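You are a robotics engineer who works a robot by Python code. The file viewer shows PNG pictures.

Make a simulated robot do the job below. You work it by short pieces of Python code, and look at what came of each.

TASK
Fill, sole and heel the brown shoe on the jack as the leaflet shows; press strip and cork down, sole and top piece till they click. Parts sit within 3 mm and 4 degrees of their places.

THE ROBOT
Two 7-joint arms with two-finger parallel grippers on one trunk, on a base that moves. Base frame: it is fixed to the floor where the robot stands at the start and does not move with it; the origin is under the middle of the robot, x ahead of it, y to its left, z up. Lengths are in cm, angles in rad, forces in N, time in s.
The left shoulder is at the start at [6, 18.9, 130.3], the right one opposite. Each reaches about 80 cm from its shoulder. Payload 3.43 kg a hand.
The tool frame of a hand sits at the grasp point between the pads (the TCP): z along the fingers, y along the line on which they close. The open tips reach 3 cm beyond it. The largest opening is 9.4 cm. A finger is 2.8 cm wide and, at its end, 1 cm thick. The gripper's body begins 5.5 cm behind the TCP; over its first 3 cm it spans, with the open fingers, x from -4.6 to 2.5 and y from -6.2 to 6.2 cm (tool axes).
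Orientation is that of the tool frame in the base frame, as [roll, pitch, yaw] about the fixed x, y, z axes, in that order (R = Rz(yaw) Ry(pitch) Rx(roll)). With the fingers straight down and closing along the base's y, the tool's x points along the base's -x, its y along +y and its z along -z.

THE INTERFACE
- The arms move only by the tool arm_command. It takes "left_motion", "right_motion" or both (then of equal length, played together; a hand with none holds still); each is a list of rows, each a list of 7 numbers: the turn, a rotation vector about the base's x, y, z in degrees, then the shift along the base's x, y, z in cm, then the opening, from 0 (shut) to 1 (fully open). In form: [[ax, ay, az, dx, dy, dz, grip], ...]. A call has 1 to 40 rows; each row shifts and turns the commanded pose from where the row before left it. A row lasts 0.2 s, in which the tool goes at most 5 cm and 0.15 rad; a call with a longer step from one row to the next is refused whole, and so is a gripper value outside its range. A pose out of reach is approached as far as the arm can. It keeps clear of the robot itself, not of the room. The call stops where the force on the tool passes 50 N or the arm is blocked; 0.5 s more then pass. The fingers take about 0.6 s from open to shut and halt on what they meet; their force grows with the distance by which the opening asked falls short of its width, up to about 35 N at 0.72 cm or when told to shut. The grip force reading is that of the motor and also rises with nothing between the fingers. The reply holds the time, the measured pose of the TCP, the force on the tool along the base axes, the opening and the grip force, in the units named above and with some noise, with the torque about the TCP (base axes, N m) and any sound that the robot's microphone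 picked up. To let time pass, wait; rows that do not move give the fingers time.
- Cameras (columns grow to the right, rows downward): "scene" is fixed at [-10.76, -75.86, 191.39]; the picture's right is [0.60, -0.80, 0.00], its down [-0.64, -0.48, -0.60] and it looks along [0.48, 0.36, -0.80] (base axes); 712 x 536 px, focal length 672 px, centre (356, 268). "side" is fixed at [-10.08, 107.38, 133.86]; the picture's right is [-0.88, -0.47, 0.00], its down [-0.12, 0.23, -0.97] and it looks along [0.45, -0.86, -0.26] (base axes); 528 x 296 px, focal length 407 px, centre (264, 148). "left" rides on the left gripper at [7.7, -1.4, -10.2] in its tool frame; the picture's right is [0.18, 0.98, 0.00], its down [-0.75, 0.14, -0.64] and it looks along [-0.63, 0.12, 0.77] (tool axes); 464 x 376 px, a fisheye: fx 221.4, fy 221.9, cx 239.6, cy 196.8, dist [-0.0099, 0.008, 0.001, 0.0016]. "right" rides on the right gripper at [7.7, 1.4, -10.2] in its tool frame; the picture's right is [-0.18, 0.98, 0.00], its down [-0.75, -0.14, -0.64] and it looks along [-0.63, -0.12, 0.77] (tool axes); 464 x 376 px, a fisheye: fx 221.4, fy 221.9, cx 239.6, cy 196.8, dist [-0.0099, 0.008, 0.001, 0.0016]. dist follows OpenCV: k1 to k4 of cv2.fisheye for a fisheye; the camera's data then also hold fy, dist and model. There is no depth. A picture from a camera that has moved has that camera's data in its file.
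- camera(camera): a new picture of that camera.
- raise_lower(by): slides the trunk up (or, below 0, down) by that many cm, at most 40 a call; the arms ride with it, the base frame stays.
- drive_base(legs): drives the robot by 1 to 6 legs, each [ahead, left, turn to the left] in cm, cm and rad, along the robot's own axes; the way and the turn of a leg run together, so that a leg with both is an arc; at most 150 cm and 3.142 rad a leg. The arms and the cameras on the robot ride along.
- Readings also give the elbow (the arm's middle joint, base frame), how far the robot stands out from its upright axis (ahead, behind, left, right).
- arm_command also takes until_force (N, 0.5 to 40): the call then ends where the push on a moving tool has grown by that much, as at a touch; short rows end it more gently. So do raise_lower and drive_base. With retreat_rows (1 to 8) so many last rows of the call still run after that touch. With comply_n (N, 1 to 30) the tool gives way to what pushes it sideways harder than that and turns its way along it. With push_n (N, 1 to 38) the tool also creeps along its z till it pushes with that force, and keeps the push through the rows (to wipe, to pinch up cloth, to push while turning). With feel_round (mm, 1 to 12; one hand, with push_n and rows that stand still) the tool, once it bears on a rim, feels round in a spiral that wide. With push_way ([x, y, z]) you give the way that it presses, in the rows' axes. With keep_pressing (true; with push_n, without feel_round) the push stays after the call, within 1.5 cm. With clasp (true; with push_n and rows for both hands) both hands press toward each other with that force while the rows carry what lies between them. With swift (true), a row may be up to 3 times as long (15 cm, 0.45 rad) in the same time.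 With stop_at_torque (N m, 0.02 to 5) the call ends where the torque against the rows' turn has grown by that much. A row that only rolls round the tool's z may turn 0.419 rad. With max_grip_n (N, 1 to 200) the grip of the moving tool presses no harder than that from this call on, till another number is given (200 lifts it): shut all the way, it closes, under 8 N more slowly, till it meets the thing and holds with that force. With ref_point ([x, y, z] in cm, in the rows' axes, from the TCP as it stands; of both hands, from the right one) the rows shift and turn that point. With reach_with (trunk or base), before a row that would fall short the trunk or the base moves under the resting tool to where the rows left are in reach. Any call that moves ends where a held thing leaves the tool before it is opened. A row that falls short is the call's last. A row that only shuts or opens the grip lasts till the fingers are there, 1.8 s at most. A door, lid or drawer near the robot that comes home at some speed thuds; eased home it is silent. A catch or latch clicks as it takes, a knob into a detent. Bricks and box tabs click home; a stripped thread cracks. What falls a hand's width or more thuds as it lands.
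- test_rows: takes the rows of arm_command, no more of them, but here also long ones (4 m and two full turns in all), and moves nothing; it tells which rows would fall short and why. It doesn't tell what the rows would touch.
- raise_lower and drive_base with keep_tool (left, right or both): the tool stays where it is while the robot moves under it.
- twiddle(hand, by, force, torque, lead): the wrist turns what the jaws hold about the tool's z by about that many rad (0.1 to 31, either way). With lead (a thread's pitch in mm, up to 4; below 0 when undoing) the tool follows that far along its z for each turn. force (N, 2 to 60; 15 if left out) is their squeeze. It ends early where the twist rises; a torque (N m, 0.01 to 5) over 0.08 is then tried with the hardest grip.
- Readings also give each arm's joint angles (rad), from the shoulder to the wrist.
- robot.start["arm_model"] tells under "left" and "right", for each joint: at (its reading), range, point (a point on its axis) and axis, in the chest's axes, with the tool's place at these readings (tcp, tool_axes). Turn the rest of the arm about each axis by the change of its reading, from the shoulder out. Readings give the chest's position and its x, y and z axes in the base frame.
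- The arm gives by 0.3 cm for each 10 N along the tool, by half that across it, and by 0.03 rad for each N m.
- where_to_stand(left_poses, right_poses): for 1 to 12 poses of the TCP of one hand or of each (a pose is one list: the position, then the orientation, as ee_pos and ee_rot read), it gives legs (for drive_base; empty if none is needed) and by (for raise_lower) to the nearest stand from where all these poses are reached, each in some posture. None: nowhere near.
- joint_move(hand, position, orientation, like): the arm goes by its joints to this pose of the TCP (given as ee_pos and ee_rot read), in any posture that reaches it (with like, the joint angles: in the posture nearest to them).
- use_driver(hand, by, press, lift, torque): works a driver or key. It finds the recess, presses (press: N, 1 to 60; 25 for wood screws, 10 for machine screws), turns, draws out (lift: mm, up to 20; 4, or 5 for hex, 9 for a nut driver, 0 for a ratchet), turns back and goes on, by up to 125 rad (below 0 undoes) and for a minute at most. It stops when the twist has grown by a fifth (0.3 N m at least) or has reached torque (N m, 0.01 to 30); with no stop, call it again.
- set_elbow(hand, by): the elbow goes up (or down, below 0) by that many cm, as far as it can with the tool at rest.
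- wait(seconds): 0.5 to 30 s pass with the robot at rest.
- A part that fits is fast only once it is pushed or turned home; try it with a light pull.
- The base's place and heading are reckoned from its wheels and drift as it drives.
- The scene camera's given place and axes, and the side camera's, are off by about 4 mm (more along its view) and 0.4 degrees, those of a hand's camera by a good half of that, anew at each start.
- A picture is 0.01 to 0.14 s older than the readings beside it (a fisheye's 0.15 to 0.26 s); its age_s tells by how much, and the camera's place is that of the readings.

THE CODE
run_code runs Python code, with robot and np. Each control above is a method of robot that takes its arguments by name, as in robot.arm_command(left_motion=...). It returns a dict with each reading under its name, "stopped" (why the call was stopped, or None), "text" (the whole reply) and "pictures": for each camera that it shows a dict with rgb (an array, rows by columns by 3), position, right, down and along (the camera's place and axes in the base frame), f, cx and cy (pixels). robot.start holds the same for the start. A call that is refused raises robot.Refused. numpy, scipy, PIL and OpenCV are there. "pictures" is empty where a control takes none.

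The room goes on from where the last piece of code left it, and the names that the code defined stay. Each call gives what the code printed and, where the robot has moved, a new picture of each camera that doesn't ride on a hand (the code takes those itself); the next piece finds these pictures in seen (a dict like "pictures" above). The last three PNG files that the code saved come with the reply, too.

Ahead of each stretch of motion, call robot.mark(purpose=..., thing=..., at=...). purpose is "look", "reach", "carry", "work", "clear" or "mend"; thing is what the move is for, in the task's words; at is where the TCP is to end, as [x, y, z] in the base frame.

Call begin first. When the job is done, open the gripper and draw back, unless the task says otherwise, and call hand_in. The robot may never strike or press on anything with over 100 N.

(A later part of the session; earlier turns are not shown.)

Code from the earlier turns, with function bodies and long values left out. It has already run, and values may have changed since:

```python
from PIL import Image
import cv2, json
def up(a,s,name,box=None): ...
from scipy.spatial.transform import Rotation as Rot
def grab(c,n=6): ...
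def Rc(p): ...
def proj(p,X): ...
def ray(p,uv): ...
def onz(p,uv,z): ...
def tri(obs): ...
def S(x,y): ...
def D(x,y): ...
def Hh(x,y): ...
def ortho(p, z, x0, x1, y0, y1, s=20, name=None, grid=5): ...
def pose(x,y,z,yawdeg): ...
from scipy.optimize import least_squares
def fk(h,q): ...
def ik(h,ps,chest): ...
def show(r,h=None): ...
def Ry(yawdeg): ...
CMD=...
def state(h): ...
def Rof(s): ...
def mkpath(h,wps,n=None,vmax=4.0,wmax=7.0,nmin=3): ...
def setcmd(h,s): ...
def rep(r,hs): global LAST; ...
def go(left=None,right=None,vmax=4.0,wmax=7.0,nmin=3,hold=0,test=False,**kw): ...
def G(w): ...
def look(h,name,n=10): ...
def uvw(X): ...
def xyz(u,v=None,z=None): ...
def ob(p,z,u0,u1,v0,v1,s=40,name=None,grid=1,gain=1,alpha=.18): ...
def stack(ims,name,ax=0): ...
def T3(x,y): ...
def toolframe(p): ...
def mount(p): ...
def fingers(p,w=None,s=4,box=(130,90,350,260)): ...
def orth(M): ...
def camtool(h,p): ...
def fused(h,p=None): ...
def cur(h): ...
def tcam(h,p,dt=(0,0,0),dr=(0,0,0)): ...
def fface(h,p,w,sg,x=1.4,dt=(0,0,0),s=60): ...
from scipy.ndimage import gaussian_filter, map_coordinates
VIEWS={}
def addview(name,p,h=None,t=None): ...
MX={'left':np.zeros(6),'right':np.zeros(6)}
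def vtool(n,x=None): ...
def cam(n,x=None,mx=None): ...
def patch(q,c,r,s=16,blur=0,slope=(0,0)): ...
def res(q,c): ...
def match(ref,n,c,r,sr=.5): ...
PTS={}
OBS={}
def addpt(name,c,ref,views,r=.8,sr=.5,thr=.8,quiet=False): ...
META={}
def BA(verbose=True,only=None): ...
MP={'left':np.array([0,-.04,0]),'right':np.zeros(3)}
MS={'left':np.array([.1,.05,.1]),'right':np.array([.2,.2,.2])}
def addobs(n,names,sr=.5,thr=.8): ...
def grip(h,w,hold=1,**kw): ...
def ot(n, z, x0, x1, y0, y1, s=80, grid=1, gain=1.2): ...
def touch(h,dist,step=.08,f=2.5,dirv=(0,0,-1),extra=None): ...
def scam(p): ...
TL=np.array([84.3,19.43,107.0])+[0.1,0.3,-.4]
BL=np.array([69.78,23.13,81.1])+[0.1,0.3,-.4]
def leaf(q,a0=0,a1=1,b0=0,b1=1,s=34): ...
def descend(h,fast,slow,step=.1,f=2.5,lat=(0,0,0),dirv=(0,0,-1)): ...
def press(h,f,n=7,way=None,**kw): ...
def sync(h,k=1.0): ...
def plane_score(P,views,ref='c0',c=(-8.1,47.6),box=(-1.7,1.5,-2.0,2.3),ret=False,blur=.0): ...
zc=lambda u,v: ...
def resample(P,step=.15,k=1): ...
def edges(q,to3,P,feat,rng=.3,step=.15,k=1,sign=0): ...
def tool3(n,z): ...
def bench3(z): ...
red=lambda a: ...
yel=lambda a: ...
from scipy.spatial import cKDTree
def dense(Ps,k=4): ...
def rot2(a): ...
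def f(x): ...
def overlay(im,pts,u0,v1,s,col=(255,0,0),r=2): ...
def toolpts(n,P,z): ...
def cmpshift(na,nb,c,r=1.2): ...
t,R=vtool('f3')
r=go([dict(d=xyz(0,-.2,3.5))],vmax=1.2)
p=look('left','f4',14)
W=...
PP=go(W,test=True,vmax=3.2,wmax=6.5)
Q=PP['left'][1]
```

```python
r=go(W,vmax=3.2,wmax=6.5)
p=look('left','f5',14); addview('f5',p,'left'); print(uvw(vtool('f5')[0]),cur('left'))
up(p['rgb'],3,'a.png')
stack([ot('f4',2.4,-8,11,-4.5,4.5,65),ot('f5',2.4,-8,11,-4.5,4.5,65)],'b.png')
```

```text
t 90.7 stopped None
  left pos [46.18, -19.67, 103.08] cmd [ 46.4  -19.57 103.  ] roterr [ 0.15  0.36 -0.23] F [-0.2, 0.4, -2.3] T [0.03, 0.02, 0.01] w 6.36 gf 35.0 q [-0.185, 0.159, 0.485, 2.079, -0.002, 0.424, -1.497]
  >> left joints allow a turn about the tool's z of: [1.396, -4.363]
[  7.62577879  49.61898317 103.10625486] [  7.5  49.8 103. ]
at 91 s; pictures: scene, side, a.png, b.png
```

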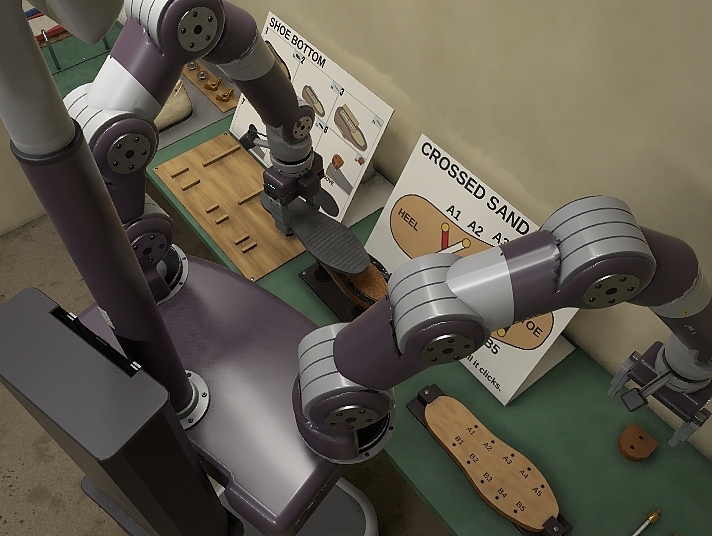

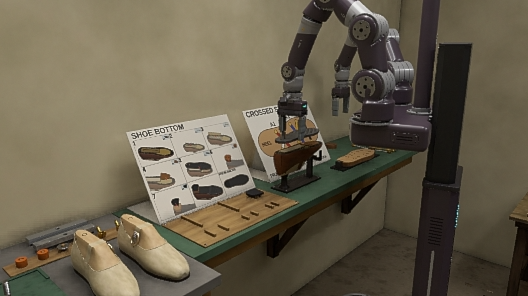

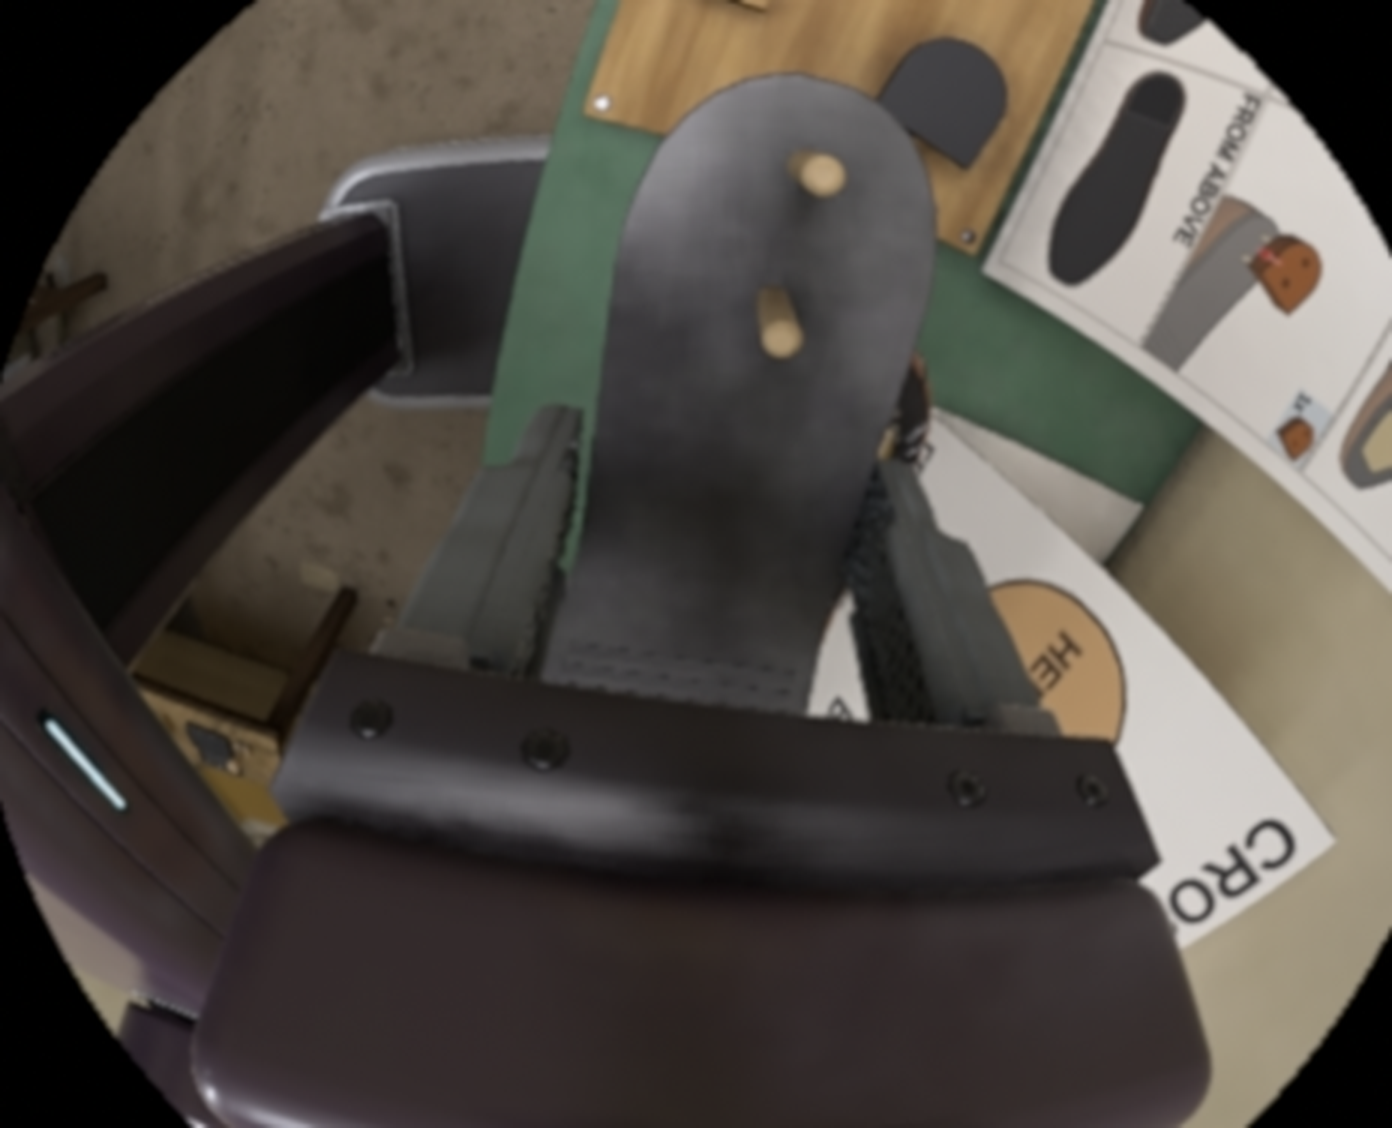

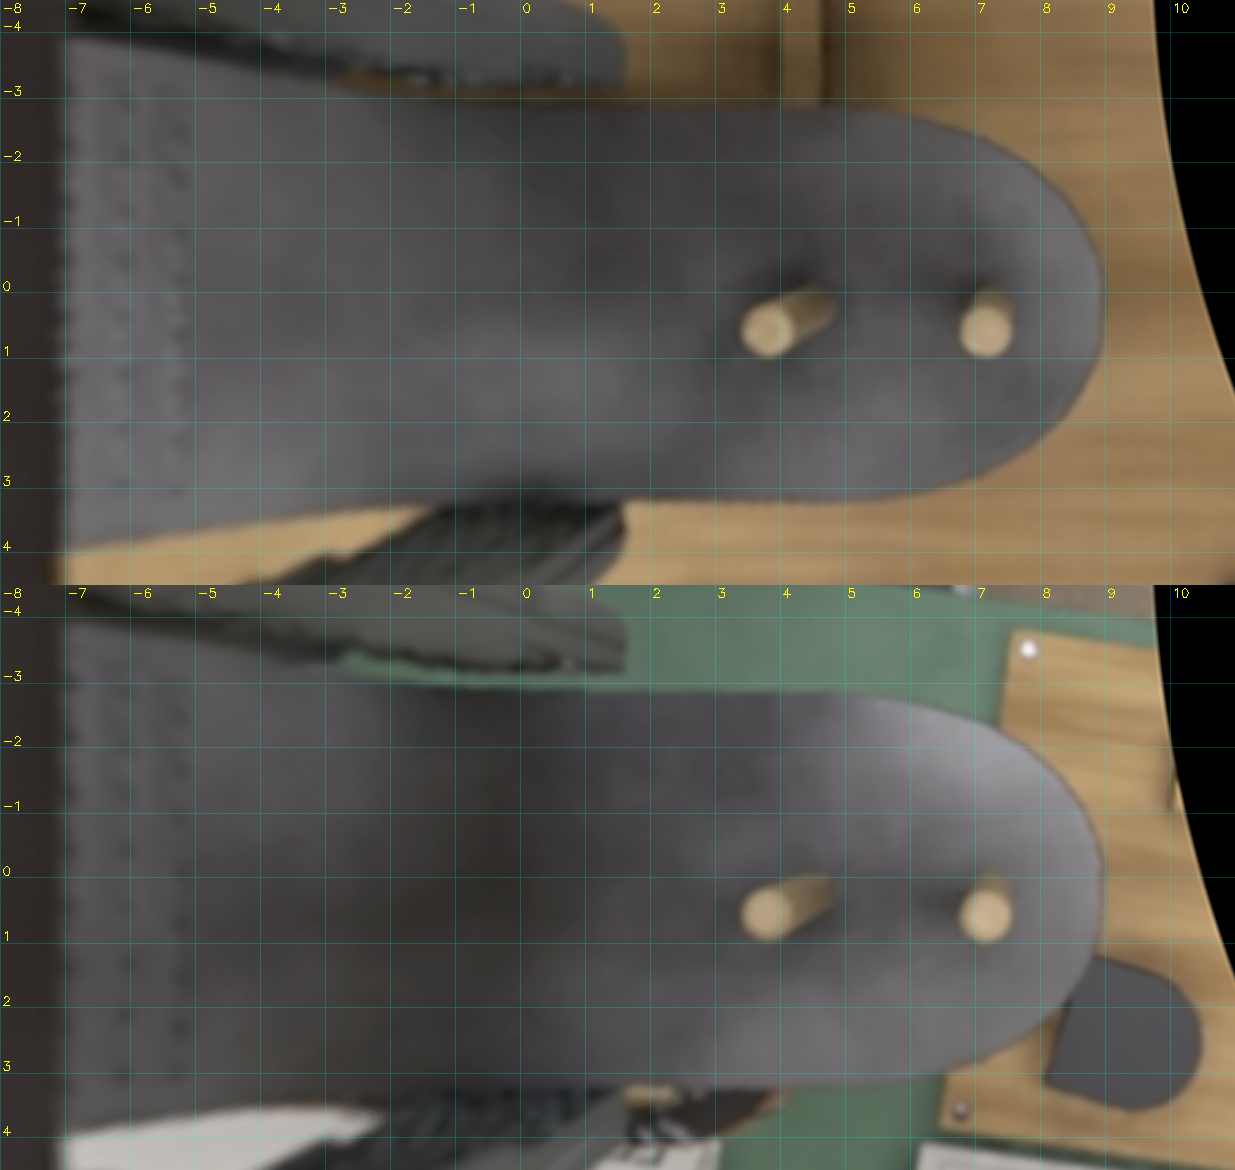

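```python
SL=np.array([0,np.sin(np.radians(30)),np.cos(np.radians(30))]); SN=np.array([0,-SL[2],SL[1]])
def patch2(q,c,r,e2,s,blur):
    g=np.arange(-r,r+1e-6,1/s); A,B=np.meshgrid(g,g); X=c+A[...,None]*np.array([1.,0,0])+B[...,None]*e2
    uv=proj(q,xyz(X[...,0],X[...,1],X[...,2])).astype(np.float32)
    im=cv2.remap(q['rgb'].astype(np.float32),uv[...,0],uv[...,1],cv2.INTER_CUBIC)
    return gaussian_filter(im,(blur*s,blur*s,0)) if blur>0 else im
E2={}
def match(ref,n,c,r,sr=.5,e2=None):
    e2=np.array([0,1.,0]) if e2 is None else e2
    qa,qb=cam(ref),cam(n); ra,rb=res(qa,c),res(qb,c); s=20
    A=patch2(qa,c,r,e2,s,np.sqrt(max(rb**2-ra**2,0))); B=patch2(qb,c,r+sr,e2,s,np.sqrt(max(ra**2-rb**2,0)))
    M=cv2.matchTemplate(B,A,cv2.TM_CCOEFF_NORMED); i,j=np.unravel_index(M.argmax(),M.shape)
    if i in(0,M.shape[0]-1) or j in(0,M.shape[1]-1): return None,M.max()
    di=.5*(M[i-1,j]-M[i+1,j])/(M[i-1,j]-2*M[i,j]+M[i+1,j]); dj=.5*(M[i,j-1]-M[i,j+1])/(M[i,j-1]-2*M[i,j]+M[i,j+1])
    d=(np.array([1.,0,0])*(j+dj-(M.shape[1]-1)/2)+e2*(i+di-(M.shape[0]-1)/2))/s
    return proj(qb,xyz(c+d)),M.max()
def refpt(k):
    ref=META[k][0]; q=cam(ref); d=ray(q,OBS[k][ref]); return uvw(q['position']+d*((xyz(PTS[k])-q['position'])@d))
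def addobs(n,names,sr=.5,thr=.8,quiet=False):
    o=[]
    for k in names:
        ref,vs,r_=META[k]
        if n==ref: continue
        uv,s_=match(ref,n,refpt(k),r_,sr,E2.get(k)); OBS[k].pop(n,None)
        if uv is not None and s_>thr: OBS[k][n]=uv; o.append('%s:%.2f'%(k,s_))
    if not quiet: print(n,*o)
def onleaf(n,uv,v0=61.9):
    q=cam(n); d=ray(q,uv); N=xyz(SN); P0=xyz(0,v0,80.3); return uvw(q['position']+d*((P0-q['position'])@N)/(d@N))
LM=[]
def addlm(k,ref,px,r,v0=61.9):
    c=onleaf(ref,T3(*px),v0); PTS[k]=c; OBS[k]={ref:proj(cam(ref),xyz(c))}; META[k]=(ref,[],r); E2[k]=SL; LM.append(k)
print(uvw(TL),uvw(BL),uvw(np.array([71.77,-29.13,106.95])))
addlm('L_heel','f5',(1285,272),2.0,62.0); addlm('L_from','f5',(1232,130),1.6,62.0); addlm('L_above','f5',(1195,212),1.6,62.0)
addlm('L_soleT','f5',(1075,265),1.7,62.0); addlm('L_soleH','f5',(1160,92),1.7,62.0); addlm('L_1x','f5',(1298,432),1.6,62.0)
addlm('S_HE','f5',(1055,655),1.5,61.6); addlm('S_C','f5',(1265,845),1.6,61.6)
addlm('S_HEEL','f0',(325,395),2.2,61.6); addlm('S_B1','f0',(465,185),1.5,61.6); addlm('S_A1','f0',(115,250),1.6,61.6); addlm('S_FROM','k2',(520,290),1.2,61.6)
for n in VIEWS: addobs(n,LM,sr=.9,thr=.85)
addobs('f5',['bs1','bs2'],sr=.6,thr=.6)
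```

```text
[-39.96539705  76.91163721 106.6       ] [-39.9643296   61.92763244  80.7       ] [ 10.50030911  76.74134028 106.95      ]
d L_from:0.98 L_above:0.89 L_soleH:0.99 S_HE:0.98 S_HEEL:0.94
e L_from:0.98 L_soleH:0.99 S_HE:0.98 S_C:0.97 S_HEEL:0.97
s1 L_soleH:0.95
s2
rd L_heel:0.99 L_from:0.96 L_above:0.97 L_soleT:0.99 L_soleH:0.98 L_1x:0.99 S_B1:0.86 S_FROM:0.96
re L_heel:0.99 L_from:0.97 L_above:0.98 L_soleT:0.99 L_soleH:0.98 L_1x:0.97 S_B1:0.92
rh0
sc L_heel:0.99 L_from:0.96 L_above:0.97 L_soleT:0.99 L_soleH:0.99 L_1x:0.99 S_HE:0.98 S_C:0.99 S_HEEL:0.97 S_B1:0.98 S_A1:0.90
s3
k1 L_heel:1.00 L_from:0.99 L_above:0.99 L_soleT:1.00 L_soleH:0.99 L_1x:0.99 S_HE:0.92 S_FROM:0.97
k2 L_soleT:0.99 L_1x:0.99 S_HE:0.98 S_HEEL:0.99
s4
k3 L_soleT:0.99 L_1x:0.99 S_HE:0.97 S_HEEL:0.99 S_FROM:0.99
k4 L_soleT:0.99 L_1x:0.99 S_HE:0.97 S_HEEL:0.99 S_FROM:0.98
k5 L_soleT:0.99 L_1x:0.99 S_HE:0.97 S_HEEL:0.99 S_FROM:0.98
k6 L_soleT:0.99 L_1x:0.99 S_HE:0.98 S_HEEL:0.99 S_FROM:0.99
t0
t1
t2
t3
t4 L_soleT:0.99 L_1x:0.99 S_HE:0.98 S_HEEL:0.99 S_FROM:0.99
t5 L_soleT:0.99 L_1x:0.99 S_HE:0.98 S_HEEL:0.98 S_FROM:0.97
t6 L_soleT:0.99 L_1x:0.99 S_HE:0.98 S_HEEL:0.98 S_FROM:0.99
t7 L_soleT:0.99 L_1x:0.99 S_HE:0.97 S_HEEL:0.99 S_FROM:0.98
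t8 L_above:0.88 L_soleT:1.00 L_1x:0.99 S_HE:0.97 S_HEEL:0.99 S_FROM:0.99
c0 S_HE:0.99 S_HEEL:0.98 S_B1:0.90
c1 S_FROM:0.87
c2 S_FROM:0.88
c3 S_FROM:0.88
c4 S_HE:0.98 S_HEEL:0.99 S_B1:0.99 S_FROM:0.99
c5 S_HE:0.98 S_HEEL:0.99 S_B1:0.99
c6 S_HE:0.98 S_HEEL:0.98 S_B1:0.99
c7 S_HE:0.98 S_HEEL:0.98 S_B1:0.99
c8 S_HE:0.98 S_HEEL:0.98 S_B1:0.99
c9 S_HE:0.98 S_HEEL:0.98 S_B1:0.99
f0 S_HE:0.97 S_C:1.00
f1 L_soleH:0.87
f2
f3
f4
f5
f5 bs1:0.77 bs2:0.66
at 91 s; pictures: none, as the robot has not moved
```

```python
from scipy.sparse import lil_matrix
import time
def BA(verbose=True,only=None,prune=None):
    pn=[k for k in PTS if k in OBS and len(OBS[k])>1]
    vn=[n for n in VIEWS if any(n in OBS[k] for k in pn)]
    x0=np.r_[MX['left'],MX['right'],np.concatenate([VIEWS[n]['x'] for n in vn]),np.concatenate([PTS[k] for k in pn])]
    idx={n:[i for i,k in enumerate(pn) if n in OBS[k]] for n in vn}
    ob_={n:np.array([OBS[pn[i]][n] for i in idx[n]]) for n in vn}; o=12+6*len(vn)
    def f(x,det=False):
        m={'left':x[:6],'right':x[6:12]}; X=xyz(*x[o:].reshape(-1,3).T); out=[]; D_={}
        for h in m: out.append(np.r_[(m[h][:3]-MP[h])/MS[h],m[h][3:]/.25])
        for j,n in enumerate(vn):
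            xv=x[12+6*j:18+6*j]; v=VIEWS[n]; out.append(np.r_[xv[:3]/v['sig'][0],xv[3:]/v['sig'][1]])
            e=proj(cam(n,xv,m.get(v['h'])),X[idx[n]])-ob_[n]; D_[n]=e; e=e.ravel()/.25
            out.append(np.sign(e)*np.sqrt(2.25*np.log1p(e*e/2.25)))
        return D_ if det else np.concatenate(out)
    nr=len(f(x0)); Sp=lil_matrix((nr,len(x0))); Sp[np.arange(12),np.arange(12)]=1; r0=12
    for j,n in enumerate(vn):
        m=6+2*len(idx[n]); Sp[r0:r0+m,12+6*j:18+6*j]=1; h=VIEWS[n]['h']
        if h: Sp[r0+6:r0+m,(0 if h=='left' else 6):(6 if h=='left' else 12)]=1
        for a_,i in enumerate(idx[n]): Sp[r0+6+2*a_:r0+8+2*a_,o+3*i:o+3*i+3]=1
        r0+=m
    from scipy.optimize._numdiff import approx_derivative, group_columns
    grp=group_columns(Sp)
    jac=lambda x: approx_derivative(f,x,method='2-point',abs_step=1e-5,sparsity=(Sp,grp)).toarray()
    r=least_squares(f,x0,jac=jac,method='lm',max_nfev=40,xtol=1e-6,ftol=1e-6); x=r.x; C=np.sqrt(np.diag(np.linalg.pinv(r.jac.T@r.jac)))
    MX['left'],MX['right']=x[:6],x[6:12]
    for j,n in enumerate(vn): VIEWS[n]['x']=x[12+6*j:18+6*j]
    D_=f(x,True)
    for i,k in enumerate(pn): PTS[k]=x[o+3*i:o+3*i+3]
    if verbose:
        print('mount',{h:MX[h].round(2).tolist() for h in MX},C[:12].round(2))
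        print({n:(round(float(np.sqrt((D_[n]**2).mean())),2),len(idx[n]),VIEWS[n]['x'].round(2).tolist()) for n in D_ if only is None or n in only})
        for i,k in enumerate(pn):
            if only is None or any(n in OBS[k] for n in only):
                print(' ',k,PTS[k].round(2),'+-',C[o+3*i+2].round(2),'n',len(OBS[k]),'max',max((round(float(np.linalg.norm(D_[n][idx[n].index(i)])),1),n) for n in OBS[k]))
    if prune:
        for n in vn:
            for a_,i in enumerate(idx[n]):
                if np.linalg.norm(D_[n][a_])>prune and META[pn[i]][0]!=n: OBS[pn[i]].pop(n)
OBS.pop('grH',None)
addpt('toeTip',(29.5,53.2,94.4),'c9',['c5','c6','c7','c8','f0'],r=1.1,thr=.7,sr=.5)
addpt('sbEnd',(19.55,53.75,94.6),'c9',['c6','c7','c8','f0','t8','t7'],r=.8,thr=.75,sr=.5)
t0=time.time(); BA(False,prune=1.5)
for n in VIEWS: addobs(n,LM,sr=.5,thr=.93,quiet=True)
BA(False,prune=1.0); BA(only=['f5','f0']); print(time.time()-t0)
```

```text
toeTip c5:0.93 c6:0.95 c7:0.95 c8:0.94 f0:0.48X
sbEnd c6:0.99 c7:0.99 c8:0.99 f0:0.96 t8:0.80X t7:0.84
mount {'left': [-0.01, -0.03, -0.02, -0.24, 0.0, 0.09], 'right': [-0.19, -0.01, 0.11, -0.14, -0.27, 0.18]} [0.03 0.03 0.08 0.05 0.05 0.05 0.09 0.09 0.12 0.12 0.11 0.09]
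{'f0': (0.27, 7, [0.04, -0.15, -0.03, -0.07, -0.01, -0.07]), 'f5': (0.11, 10, [0.02, 0.08, 0.01, 0.02, -0.01, 0.06])}
  bs1 [ 0.43 41.54 80.34] +- 0.1 n 10 max (0.7, 'c0')
  bs2 [ 0.52 60.22 80.58] +- 0.13 n 4 max (0.3, 'k1')
  mF [15.16 55.67 94.48] +- 0.1 n 7 max (0.7, 'f0')
  L_heel [-5.58 68.49 92.23] +- 0.11 n 5 max (0.1, 'sc')
  L_from [-10.27  66.05  88.06] +- 0.11 n 7 max (0.5, 'e')
  L_above [-5.92 66.16 88.08] +- 0.12 n 5 max (0.1, 'sc')
  L_soleT [-0.87 64.05 84.53] +- 0.11 n 15 max (0.2, 't7')
  L_soleH [-10.77  64.1   84.55] +- 0.1 n 8 max (0.3, 'f5')
  L_1x [-0.4  70.42 95.48] +- 0.09 n 15 max (0.2, 't7')
  S_HE [14.66 68.89 93.24] +- 0.09 n 22 max (0.3, 'f5')
  S_C [ 12.64  75.65 104.87] +- 0.09 n 4 max (0.2, 'e')
  S_HEEL [16.21 68.88 93.23] +- 0.09 n 21 max (0.3, 'd')
  S_B1 [23.88 65.17 86.76] +- 0.14 n 8 max (0.2, 'sc')
  sbEnd [19.53 53.77 94.71] +- 0.12 n 5 max (0.7, 'f0')
14.565640449523926
at 91 s; pictures: none, as the robot has not moved
```

```python
shoe_poly=[(8,56.7),(10,56.75),(13,56.8),(16,57.0),(19,57.4),(21.5,57.6),(23.5,57.35),(25.5,56.8),(27.5,56.0),(29.2,55.1),(29.85,54.1),(29.98,53),(29.7,51.8),(28.6,50.9),(26.5,50.0),(24.5,49.55),(22.5,49.38),(20,49.6),(17.5,50.2),(15,50.7),(12,50.9),(9,50.92),(7,51.1),(5.6,51.75),(4.75,52.9),(4.6,53.9),(5.0,55.1),(6.1,56.15),(7.9,56.68)]
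grn=lambda a:(a[...,1]-(a[...,0]+a[...,2])/2)/(a.sum(-1)+20)
lum=lambda a:a.sum(-1)
SH={}
for n,sel in (('k1',lambda P:(P[:,0]>6.8)&(P[:,0]<15.5)&(P[:,1]>53)|(P[:,0]>9)&(P[:,0]<16)),('f0',lambda P:(P[:,0]>12.2)&~((P[:,0]>23.2)&(P[:,0]<25.5))),('c9',lambda P:P[:,0]>26.8),('t8',lambda P:(P[:,0]>12)&(P[:,0]<22)),('c4',lambda P:(P[:,0]>20)&(P[:,0]<27.3)&~((P[:,0]>23.0)&(P[:,0]<25.6)))):
    P=edges(cam(n),bench3(94.35),shoe_poly,grn,.3,.2,3); SH[n]=P[sel(P)]
P=edges(cam('k1'),bench3(94.35),shoe_poly,lambda a:a[...,0]-a[...,2],.35,.15,3); SH['k1b']=P[(P[:,0]<5.7)&(P[:,1]>52.3)]
sole_poly=[(-17,56.9),(-20,56.93),(-23,57.02),(-26,57.48),(-29,58.25),(-31.5,58.48),(-34,58.15),(-36.5,57.3),(-38,56.3),(-38.5,54.7),(-38.1,52.8),(-36.5,51.8),(-34,50.8),(-31.5,50.2),(-29.5,50.0),(-27,50.35),(-24,50.78),(-21,50.92),(-17,50.95),(-15,51.25),(-13.4,52.2),(-12.67,53.9),(-13.2,55.4),(-14.8,56.5),(-16.9,56.9)]
wood=lambda a:(a[...,0]-a[...,2])/(a.sum(-1)+20)
SO={}
for n,sel in (('f1',lambda P:P[:,0]>-37),('t0',lambda P:(P[:,0]<-19)&~((P[:,0]<-34)&(P[:,1]<53.5))),('t1',lambda P:(P[:,0]<-22)&(P[:,1]>52.8)),('f2',lambda P:(P[:,0]>-23))):
    P=edges(cam(n),bench3(82.25),sole_poly,wood,.3,.2,3); SO[n]=P[sel(P)]
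im1=ob(cam('f0'),94.35,3,32,48.5,58.5,48,gain=1.2); im2=ob(cam('f1'),82.25,-40,-11,49,59,48,gain=1.2)
cols=[(255,0,0),(0,255,0),(0,0,255),(255,255,0),(255,0,255),(0,255,255)]
for c_,P in zip(cols,SH.values()): overlay(im1,P,3,58.5,48,c_,1)
for c_,P in zip(cols,SO.values()): overlay(im2,P,-40,59,48,c_,1)
stack([im1,im2],'a.png')
```

```text
at 91 s; pictures: a.png
```

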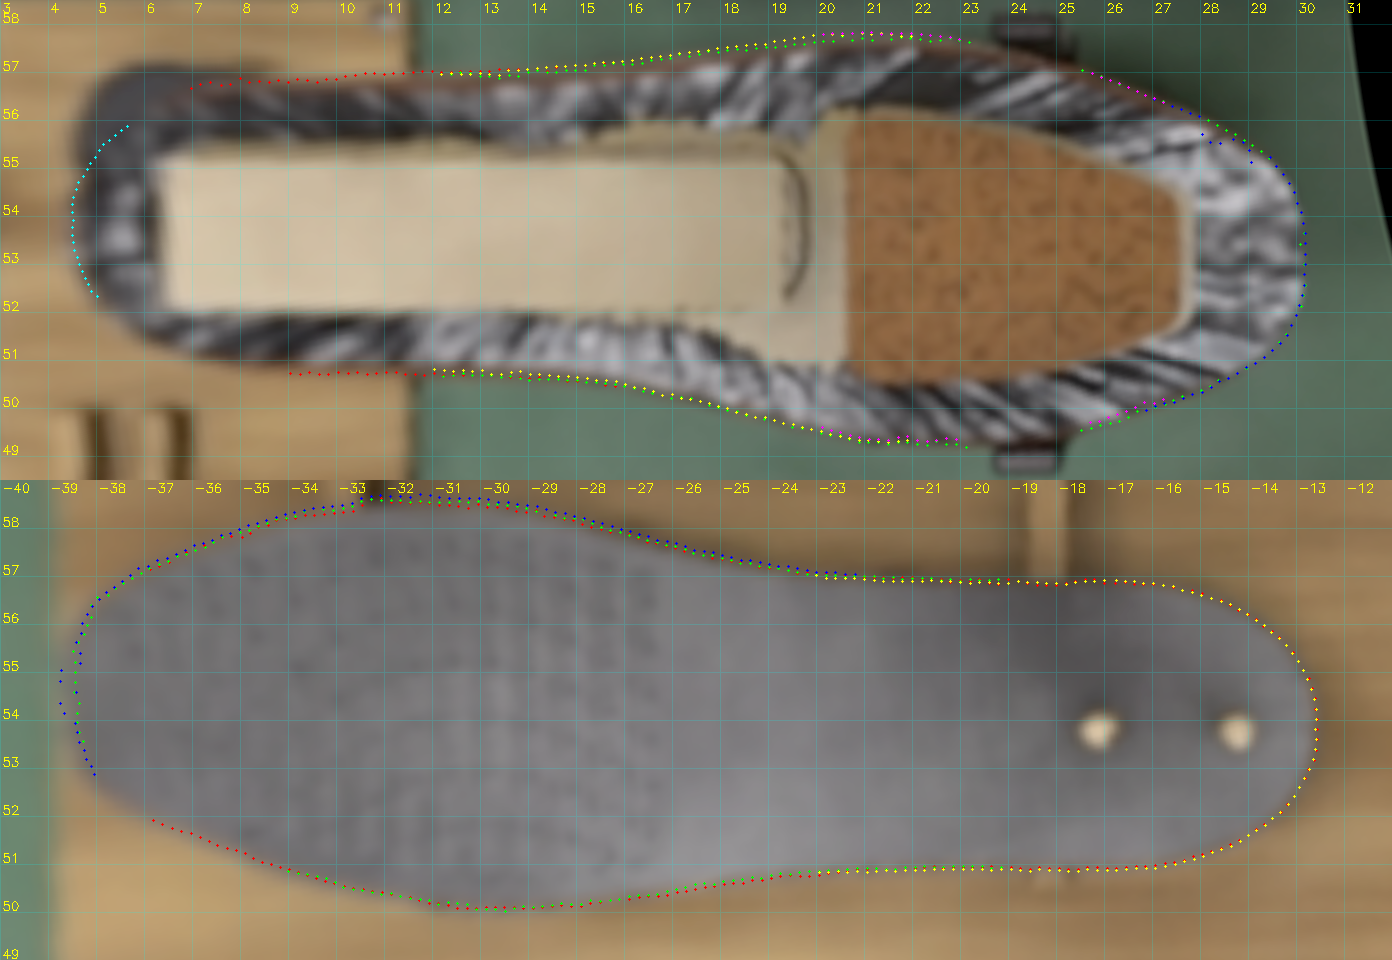

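```python
def smooth_closed(P,init):
    Q,N=resample(init,.03,3); tr=cKDTree(Q); d,i=tr.query(P); e=((P-Q[i])*N[i]).sum(1)
    s=np.arange(len(Q))*.03; Wt=np.exp(-.5*((s[:,None]-s[i][None])/.5)**2)+1e-9
    for it in range(3):
        m=(Wt*e).sum(1)/Wt.sum(1); w=1/(1+((e-m[i])/.06)**2); Wt=(np.exp(-.5*((s[:,None]-s[i][None])/.5)**2)+1e-9)*w
    Q=Q+N*m[:,None]; T=np.gradient(Q,axis=0); T/=np.linalg.norm(T,axis=1)[:,None]; return Q,np.stack([T[:,1],-T[:,0]],1)
SOQ,SON=smooth_closed(np.concatenate([SO[k] for k in ('f1','t0','f2')]),sole_poly); sotr=cKDTree(SOQ)
def fit_to_sole(P,x0,offs=True):
    # sole_board = R(x2) P + x[:2]
    def f(x):
        A=P@rot2(x[2]).T+x[:2]; d,i=sotr.query(A); return ((A-SOQ[i])*SON[i]).sum(1)+(x[3] if offs else 0)
    o=least_squares(f,x0,loss='soft_l1',f_scale=.04); return o.x,np.std(f(o.x))
SHP=np.concatenate(list(SH.values()))
xs,e=fit_to_sole(SHP,[-8.1,107.65,180,0]); print('shoe->sole',xs,e)
tp=[(-6.8,3.95),(-4,3.55),(-2.2,3.3),(0,3.22),(2,3.2),(4.5,3.22),(6.5,2.95),(8,2.15),(8.95,.2),(8.4,-1.45),(7,-2.4),(5,-2.85),(2,-2.88),(0,-2.9),(-2.3,-3.1)]
TP=[]
for n in ('f4','f3'):
    P=edges(cam(n),tool3(n,2.37),tp,wood,.25,.15,3); TP.append(P[~((P[:,0]>-1.8)&(P[:,0]<1.8))&~((P[:,0]<0)&(P[:,1]<0))])
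TP=np.concatenate(TP)*[1,-1]
xt,e=fit_to_sole(TP,[-21.55,53.95,0,0]); print('tool->sole',xt,e)
# tool origin in shoe coordinates
o_=rot2(-xs[2])@(xt[:2]-xs[:2]); ang=xt[2]-xs[2]; print('TCP target',o_,'yaw',255.7+ang)
pg=[rot2(-xs[2])@(PTS[k][:2]-xs[:2]) for k in ('peg1','peg2')]; print('pegs on shoe',pg)
SOLE_T=o_; SOLE_YAW=255.7+ang
print(uvw(vtool('f5')[0]),cur('left'),np.degrees(Rot.from_matrix(vtool('f5')[1]).as_euler('xyz')))
```

```text
shoe->sole [-8.00802460e+00  1.07676330e+02  1.79660135e+02 -6.03297990e-02] 0.10445713192814908
tool->sole [-2.15556162e+01  5.40253526e+01  5.79164003e-01 -5.21457835e-02] 0.024591866166113245
TCP target [13.22911065 53.73039362] yaw 76.61902859698998
pegs on shoe [array([ 5.9405359, 53.8654688]), array([ 8.55312251, 53.819123  ])]
[  7.5433274   49.61722341 103.11318389] [  7.5  49.8 103. ] [-179.6359461    -0.18830997   83.82072434]
at 91 s; pictures: none, as the robot has not moved
```

```python
def sole_on_shoe(xs): return (SOQ-xs[:2])@rot2(-xs[2]).T
A=SHP@rot2(xs[2]).T+xs[:2]; d,i=sotr.query(A); e=((A-SOQ[i])*SON[i]).sum(1)
print([(tuple(SHP[j].round(1)),round(e[j],2)) for j in np.where(np.abs(e)>.25)[0]])
im1=ob(cam('f0'),94.35,3,32,48.5,58.5,48,gain=1.2); overlay(im1,SHP,3,58.5,48,(0,255,0),1); overlay(im1,sole_on_shoe(xs)[::5],3,58.5,48,(255,0,0),1)
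im2=ob(cam('sc'),94.45,3,32,48.5,58.5,48,gain=1.2); overlay(im2,sole_on_shoe(xs)[::5],3,58.5,48,(255,0,0),1)
stack([im1,im2],'a.png')
for lo,hi in ((4,6),(6,12),(12,18),(18,23),(23,28),(28,31)):
    for sg in (1,-1):
        m=(SHP[:,0]>lo)&(SHP[:,0]<hi)&(sg*(SHP[:,1]-53.6)>0); print(lo,hi,sg,np.median(e[m]).round(2) if m.any() else None,end='; ')
Image.fromarray(np.concatenate([leaf(cam('f5'),.66,1,.7,1,90),leaf(cam('f1'),.33,.67,.7,1,90)[:,:leaf(cam('f5'),.66,1,.7,1,90).shape[1]]],0)).save('b.png') if False else Image.fromarray(leaf(cam('f5'),.66,1,.7,1,90)).save('b.png')
```

```text
[((np.float64(28.1), np.float64(55.7)), np.float64(-0.35)), ((np.float64(28.2), np.float64(55.5)), np.float64(-0.44)), ((np.float64(28.4), np.float64(55.5)), np.float64(-0.39)), ((np.float64(29.0), np.float64(55.4)), np.float64(-0.26)), ((np.float64(29.1), np.float64(55.1)), np.float64(-0.44)), ((np.float64(4.6), np.float64(53.2)), np.float64(-0.26)), ((np.float64(4.5), np.float64(53.5)), np.float64(-0.25)), ((np.float64(4.5), np.float64(53.6)), np.float64(-0.25)), ((np.float64(4.5), np.float64(53.8)), np.float64(-0.26)), ((np.float64(4.5), np.float64(53.9)), np.float64(-0.29)), ((np.float64(4.5), np.float64(54.1)), np.float64(-0.25)), ((np.float64(4.8), np.float64(55.0)), np.float64(-0.25))]
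4 6 1 -0.23; 4 6 -1 -0.24; 6 12 1 0.04; 6 12 -1 0.13; 12 18 1 0.13; 12 18 -1 0.09; 18 23 1 0.07; 18 23 -1 0.04; 23 28 1 0.01; 23 28 -1 0.02; 28 31 1 -0.03; 28 31 -1 0.07;
at 91 s; pictures: a.png, b.png
```

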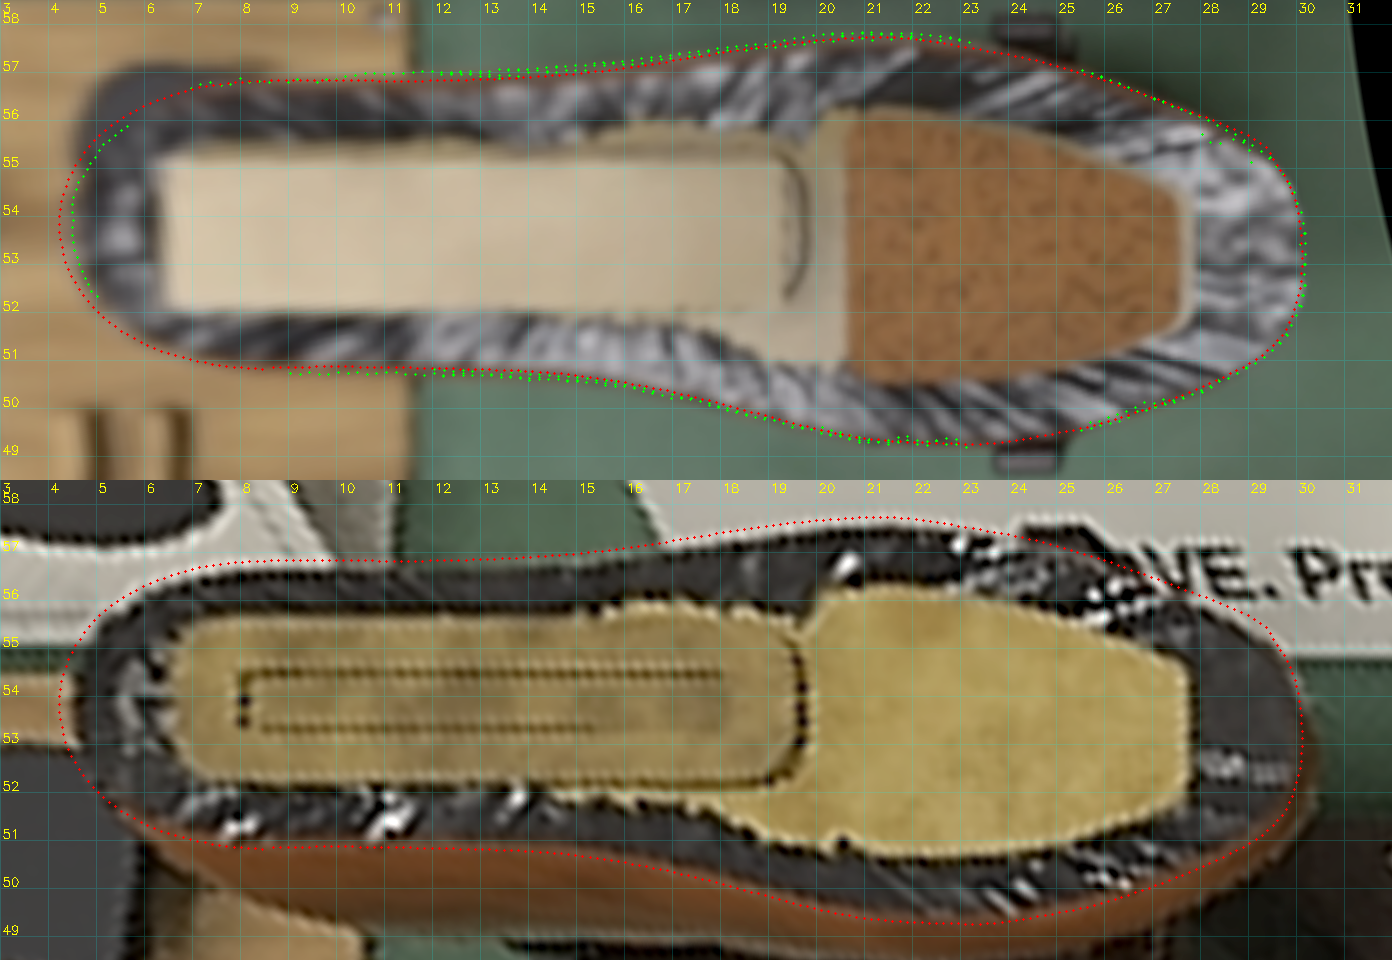

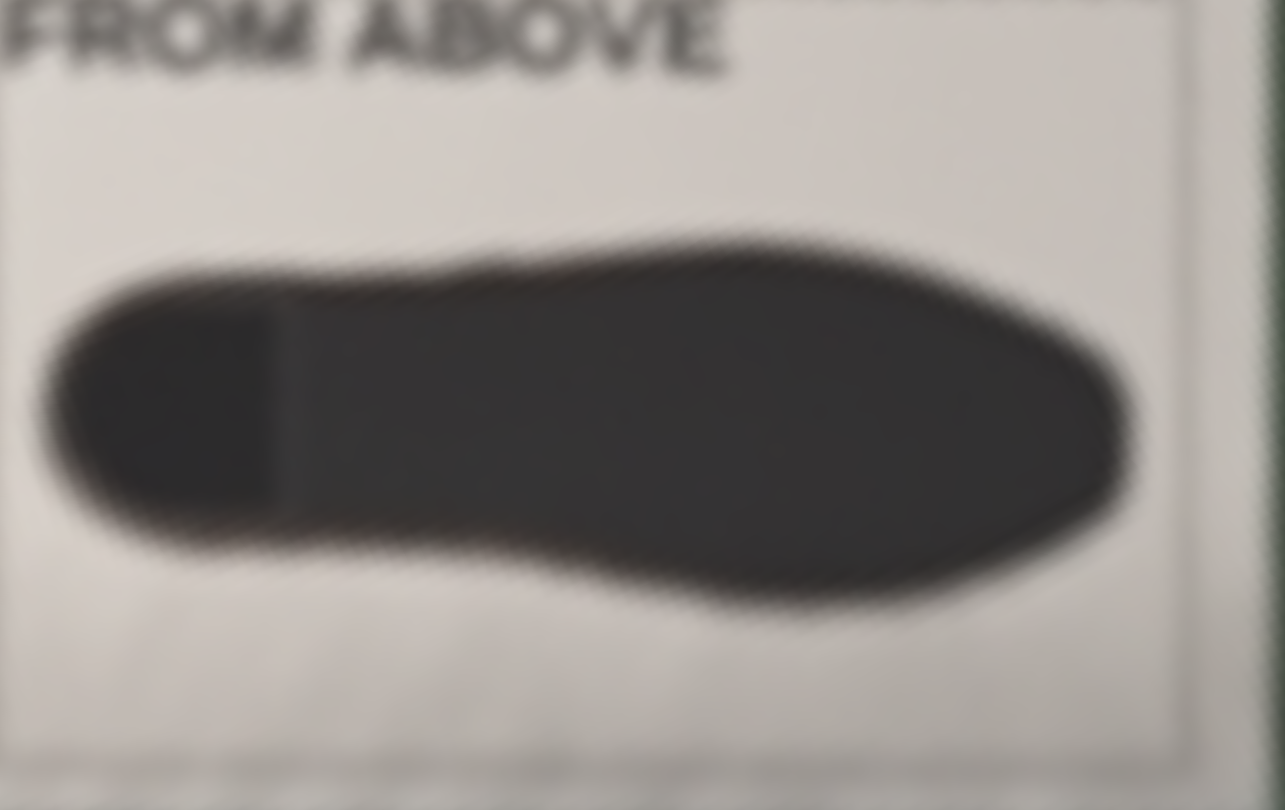

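```python
TG=np.array([13.3,53.74]); off=cur('left')-uvw(vtool('f5')[0]); print(off)
off=np.array([-.03,.1,-.05])
r=go([dict(p=xyz(np.array([12.2,53.0,101.3])+off),yaw=78),dict(p=xyz(np.array([13.3,53.74,98.9])+off),yaw=76.5)],vmax=2.2,wmax=4)
def locate(n,names,h='left',thr=.9):
    addobs(n,names,sr=.5,thr=thr)
    ks=[k for k in names if n in OBS[k]]; X=np.array([xyz(PTS[k]) for k in ks]); ob_=np.array([OBS[k][n] for k in ks]); v=VIEWS[n]
    def f(x):
        e=(proj(cam(n,x),X)-ob_).ravel()/.2; return np.r_[x[:3]/v['sig'][0],x[3:]/v['sig'][1],np.sign(e)*np.sqrt(2.25*np.log1p(e*e/2.25))]
    o=least_squares(f,np.zeros(6)); v['x']=o.x; t,R=vtool(n)
    print(n,'TCP',uvw(t).round(2),'yaw',round(np.degrees(np.arctan2(R[1,0],R[0,0]))%360,2),'zaxis',uvw(R[:,2]).round(4),'res',np.abs(proj(cam(n),X)-ob_).max(1).round(1),'corr',o.x.round(2),'cmd',cur(h).round(2))
    return uvw(t)
p=look('left','f6',14); addview('f6',p,'left'); locate('f6',LM+['bs1','bs2'])
up(p['rgb'],3,'a.png')
```

```text
[-0.0433274   0.18277659 -0.11318389]
t 92.1 stopped None
  left pos [48.66, -26.15, 98.85] cmd [ 48.89 -26.16  98.85] roterr [0.19 0.05 0.16] F [0.3, -0.5, -1.9] T [0.06, -0.03, 0.0] w 6.36 gf 34.5 q [-0.368, 0.353, 0.506, 1.908, -0.009, 0.372, -1.431]
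  >> left joints allow a turn about the tool's z of: [1.571, -4.363]
f6 L_soleT:1.00 S_HE:0.98 S_HEEL:0.99 bs2:0.94
f6 TCP [13.4  53.46 98.92] yaw 76.73 zaxis [-0.0029 -0.0016 -1.    ] res [0.1 0.1 0.1 0.5] corr [-0.15 -0.06  0.04 -0.04  0.05  0.04] cmd [13.27 53.84 98.85]
at 92 s; pictures: scene, side, a.png
```

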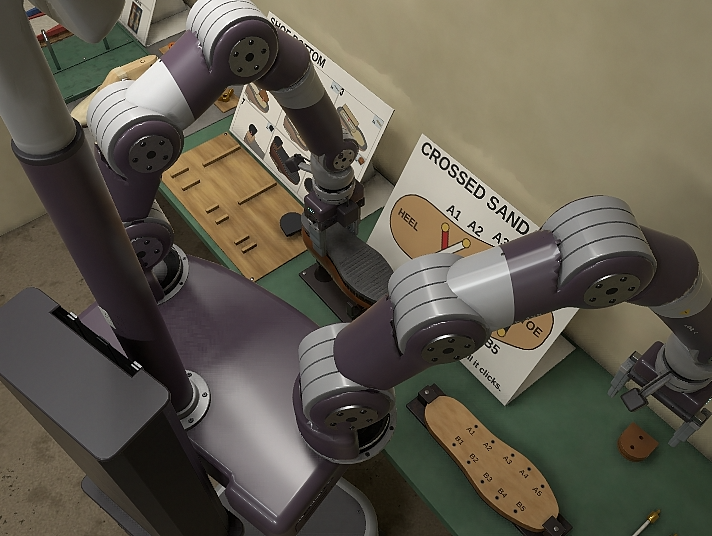

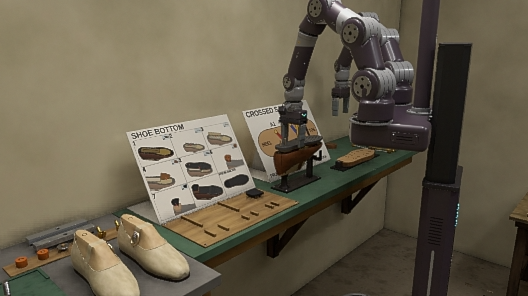

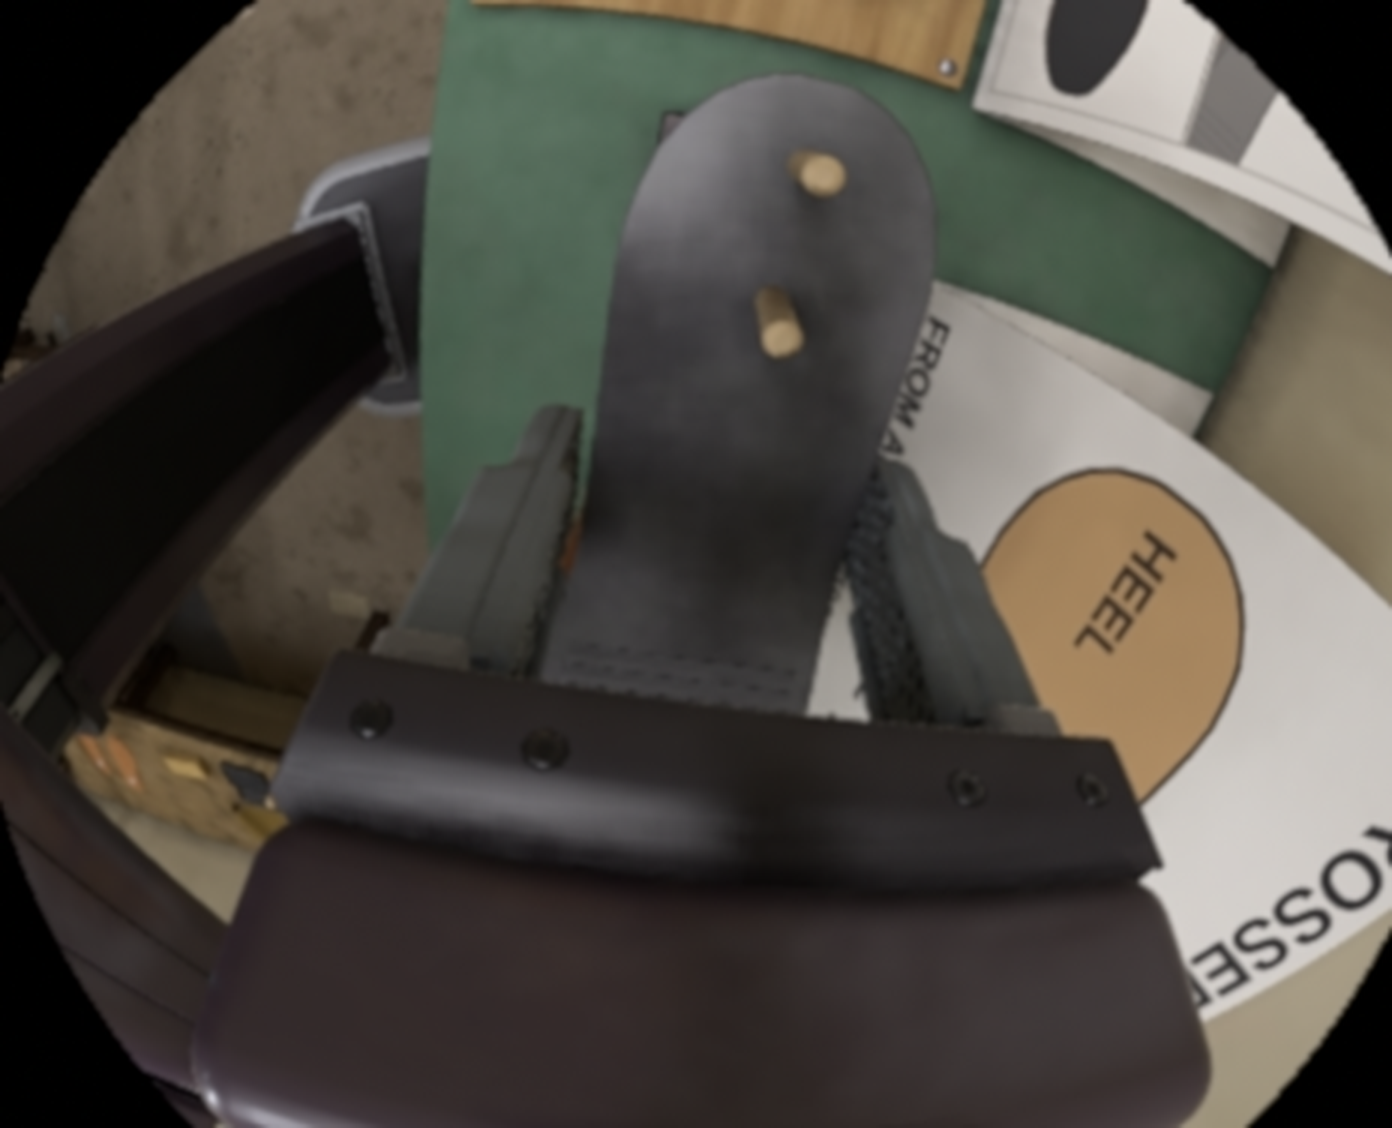

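```python
r=go([dict(d=xyz(-.07,.18,-.7),yaw=76.35)],vmax=.35,nmin=2,until_force=3)
p=look('left','f7',14); addview('f7',p,'left'); locate('f7',LM+['bs1','bs2'])
s4=grab('scene',14)
def sole_now(n):
    P=(SOQ-xt[:2])@rot2(-xt[2]).T*[1,-1]; return toolpts(n,P,2.37)
A=sole_now('f7'); print(A[:,2].min(),A[:,2].max())
im=ob(scam(s4),A[:,2].mean(),3,32,48,58.5,48,gain=1.5); overlay(im,A[::5],3,58.5,48,(255,0,0),1); overlay(im,(sole_on_shoe(xs)+[.07,0])[::5],3,58.5,48,(0,255,0),1); Image.fromarray(im).save('a.png')
```

```text
t 93.0 stopped None
  left pos [49.11, -26.15, 98.3] cmd [ 49.09 -26.13  98.15] roterr [0.02 0.32 0.03] F [-0.5, 0.5, -0.7] T [0.03, -0.04, -0.01] w 6.36 gf 35.8 q [-0.361, 0.377, 0.508, 1.888, 0.007, 0.372, -1.463]
  >> left joints allow a turn about the tool's z of: [1.571, -4.363]
f7 L_soleT:1.00 S_HE:0.98 S_HEEL:0.99 bs2:0.94
f7 TCP [13.36 53.79 98.15] yaw 76.33 zaxis [ 0.0014 -0.0067 -1.    ] res [0.1 0.  0.  0.4] corr [-0.2  -0.11 -0.09 -0.06  0.09  0.01] cmd [13.2  54.02 98.15]
95.74673686671984 95.82072065105343
at 93 s; pictures: scene, side, a.png
```

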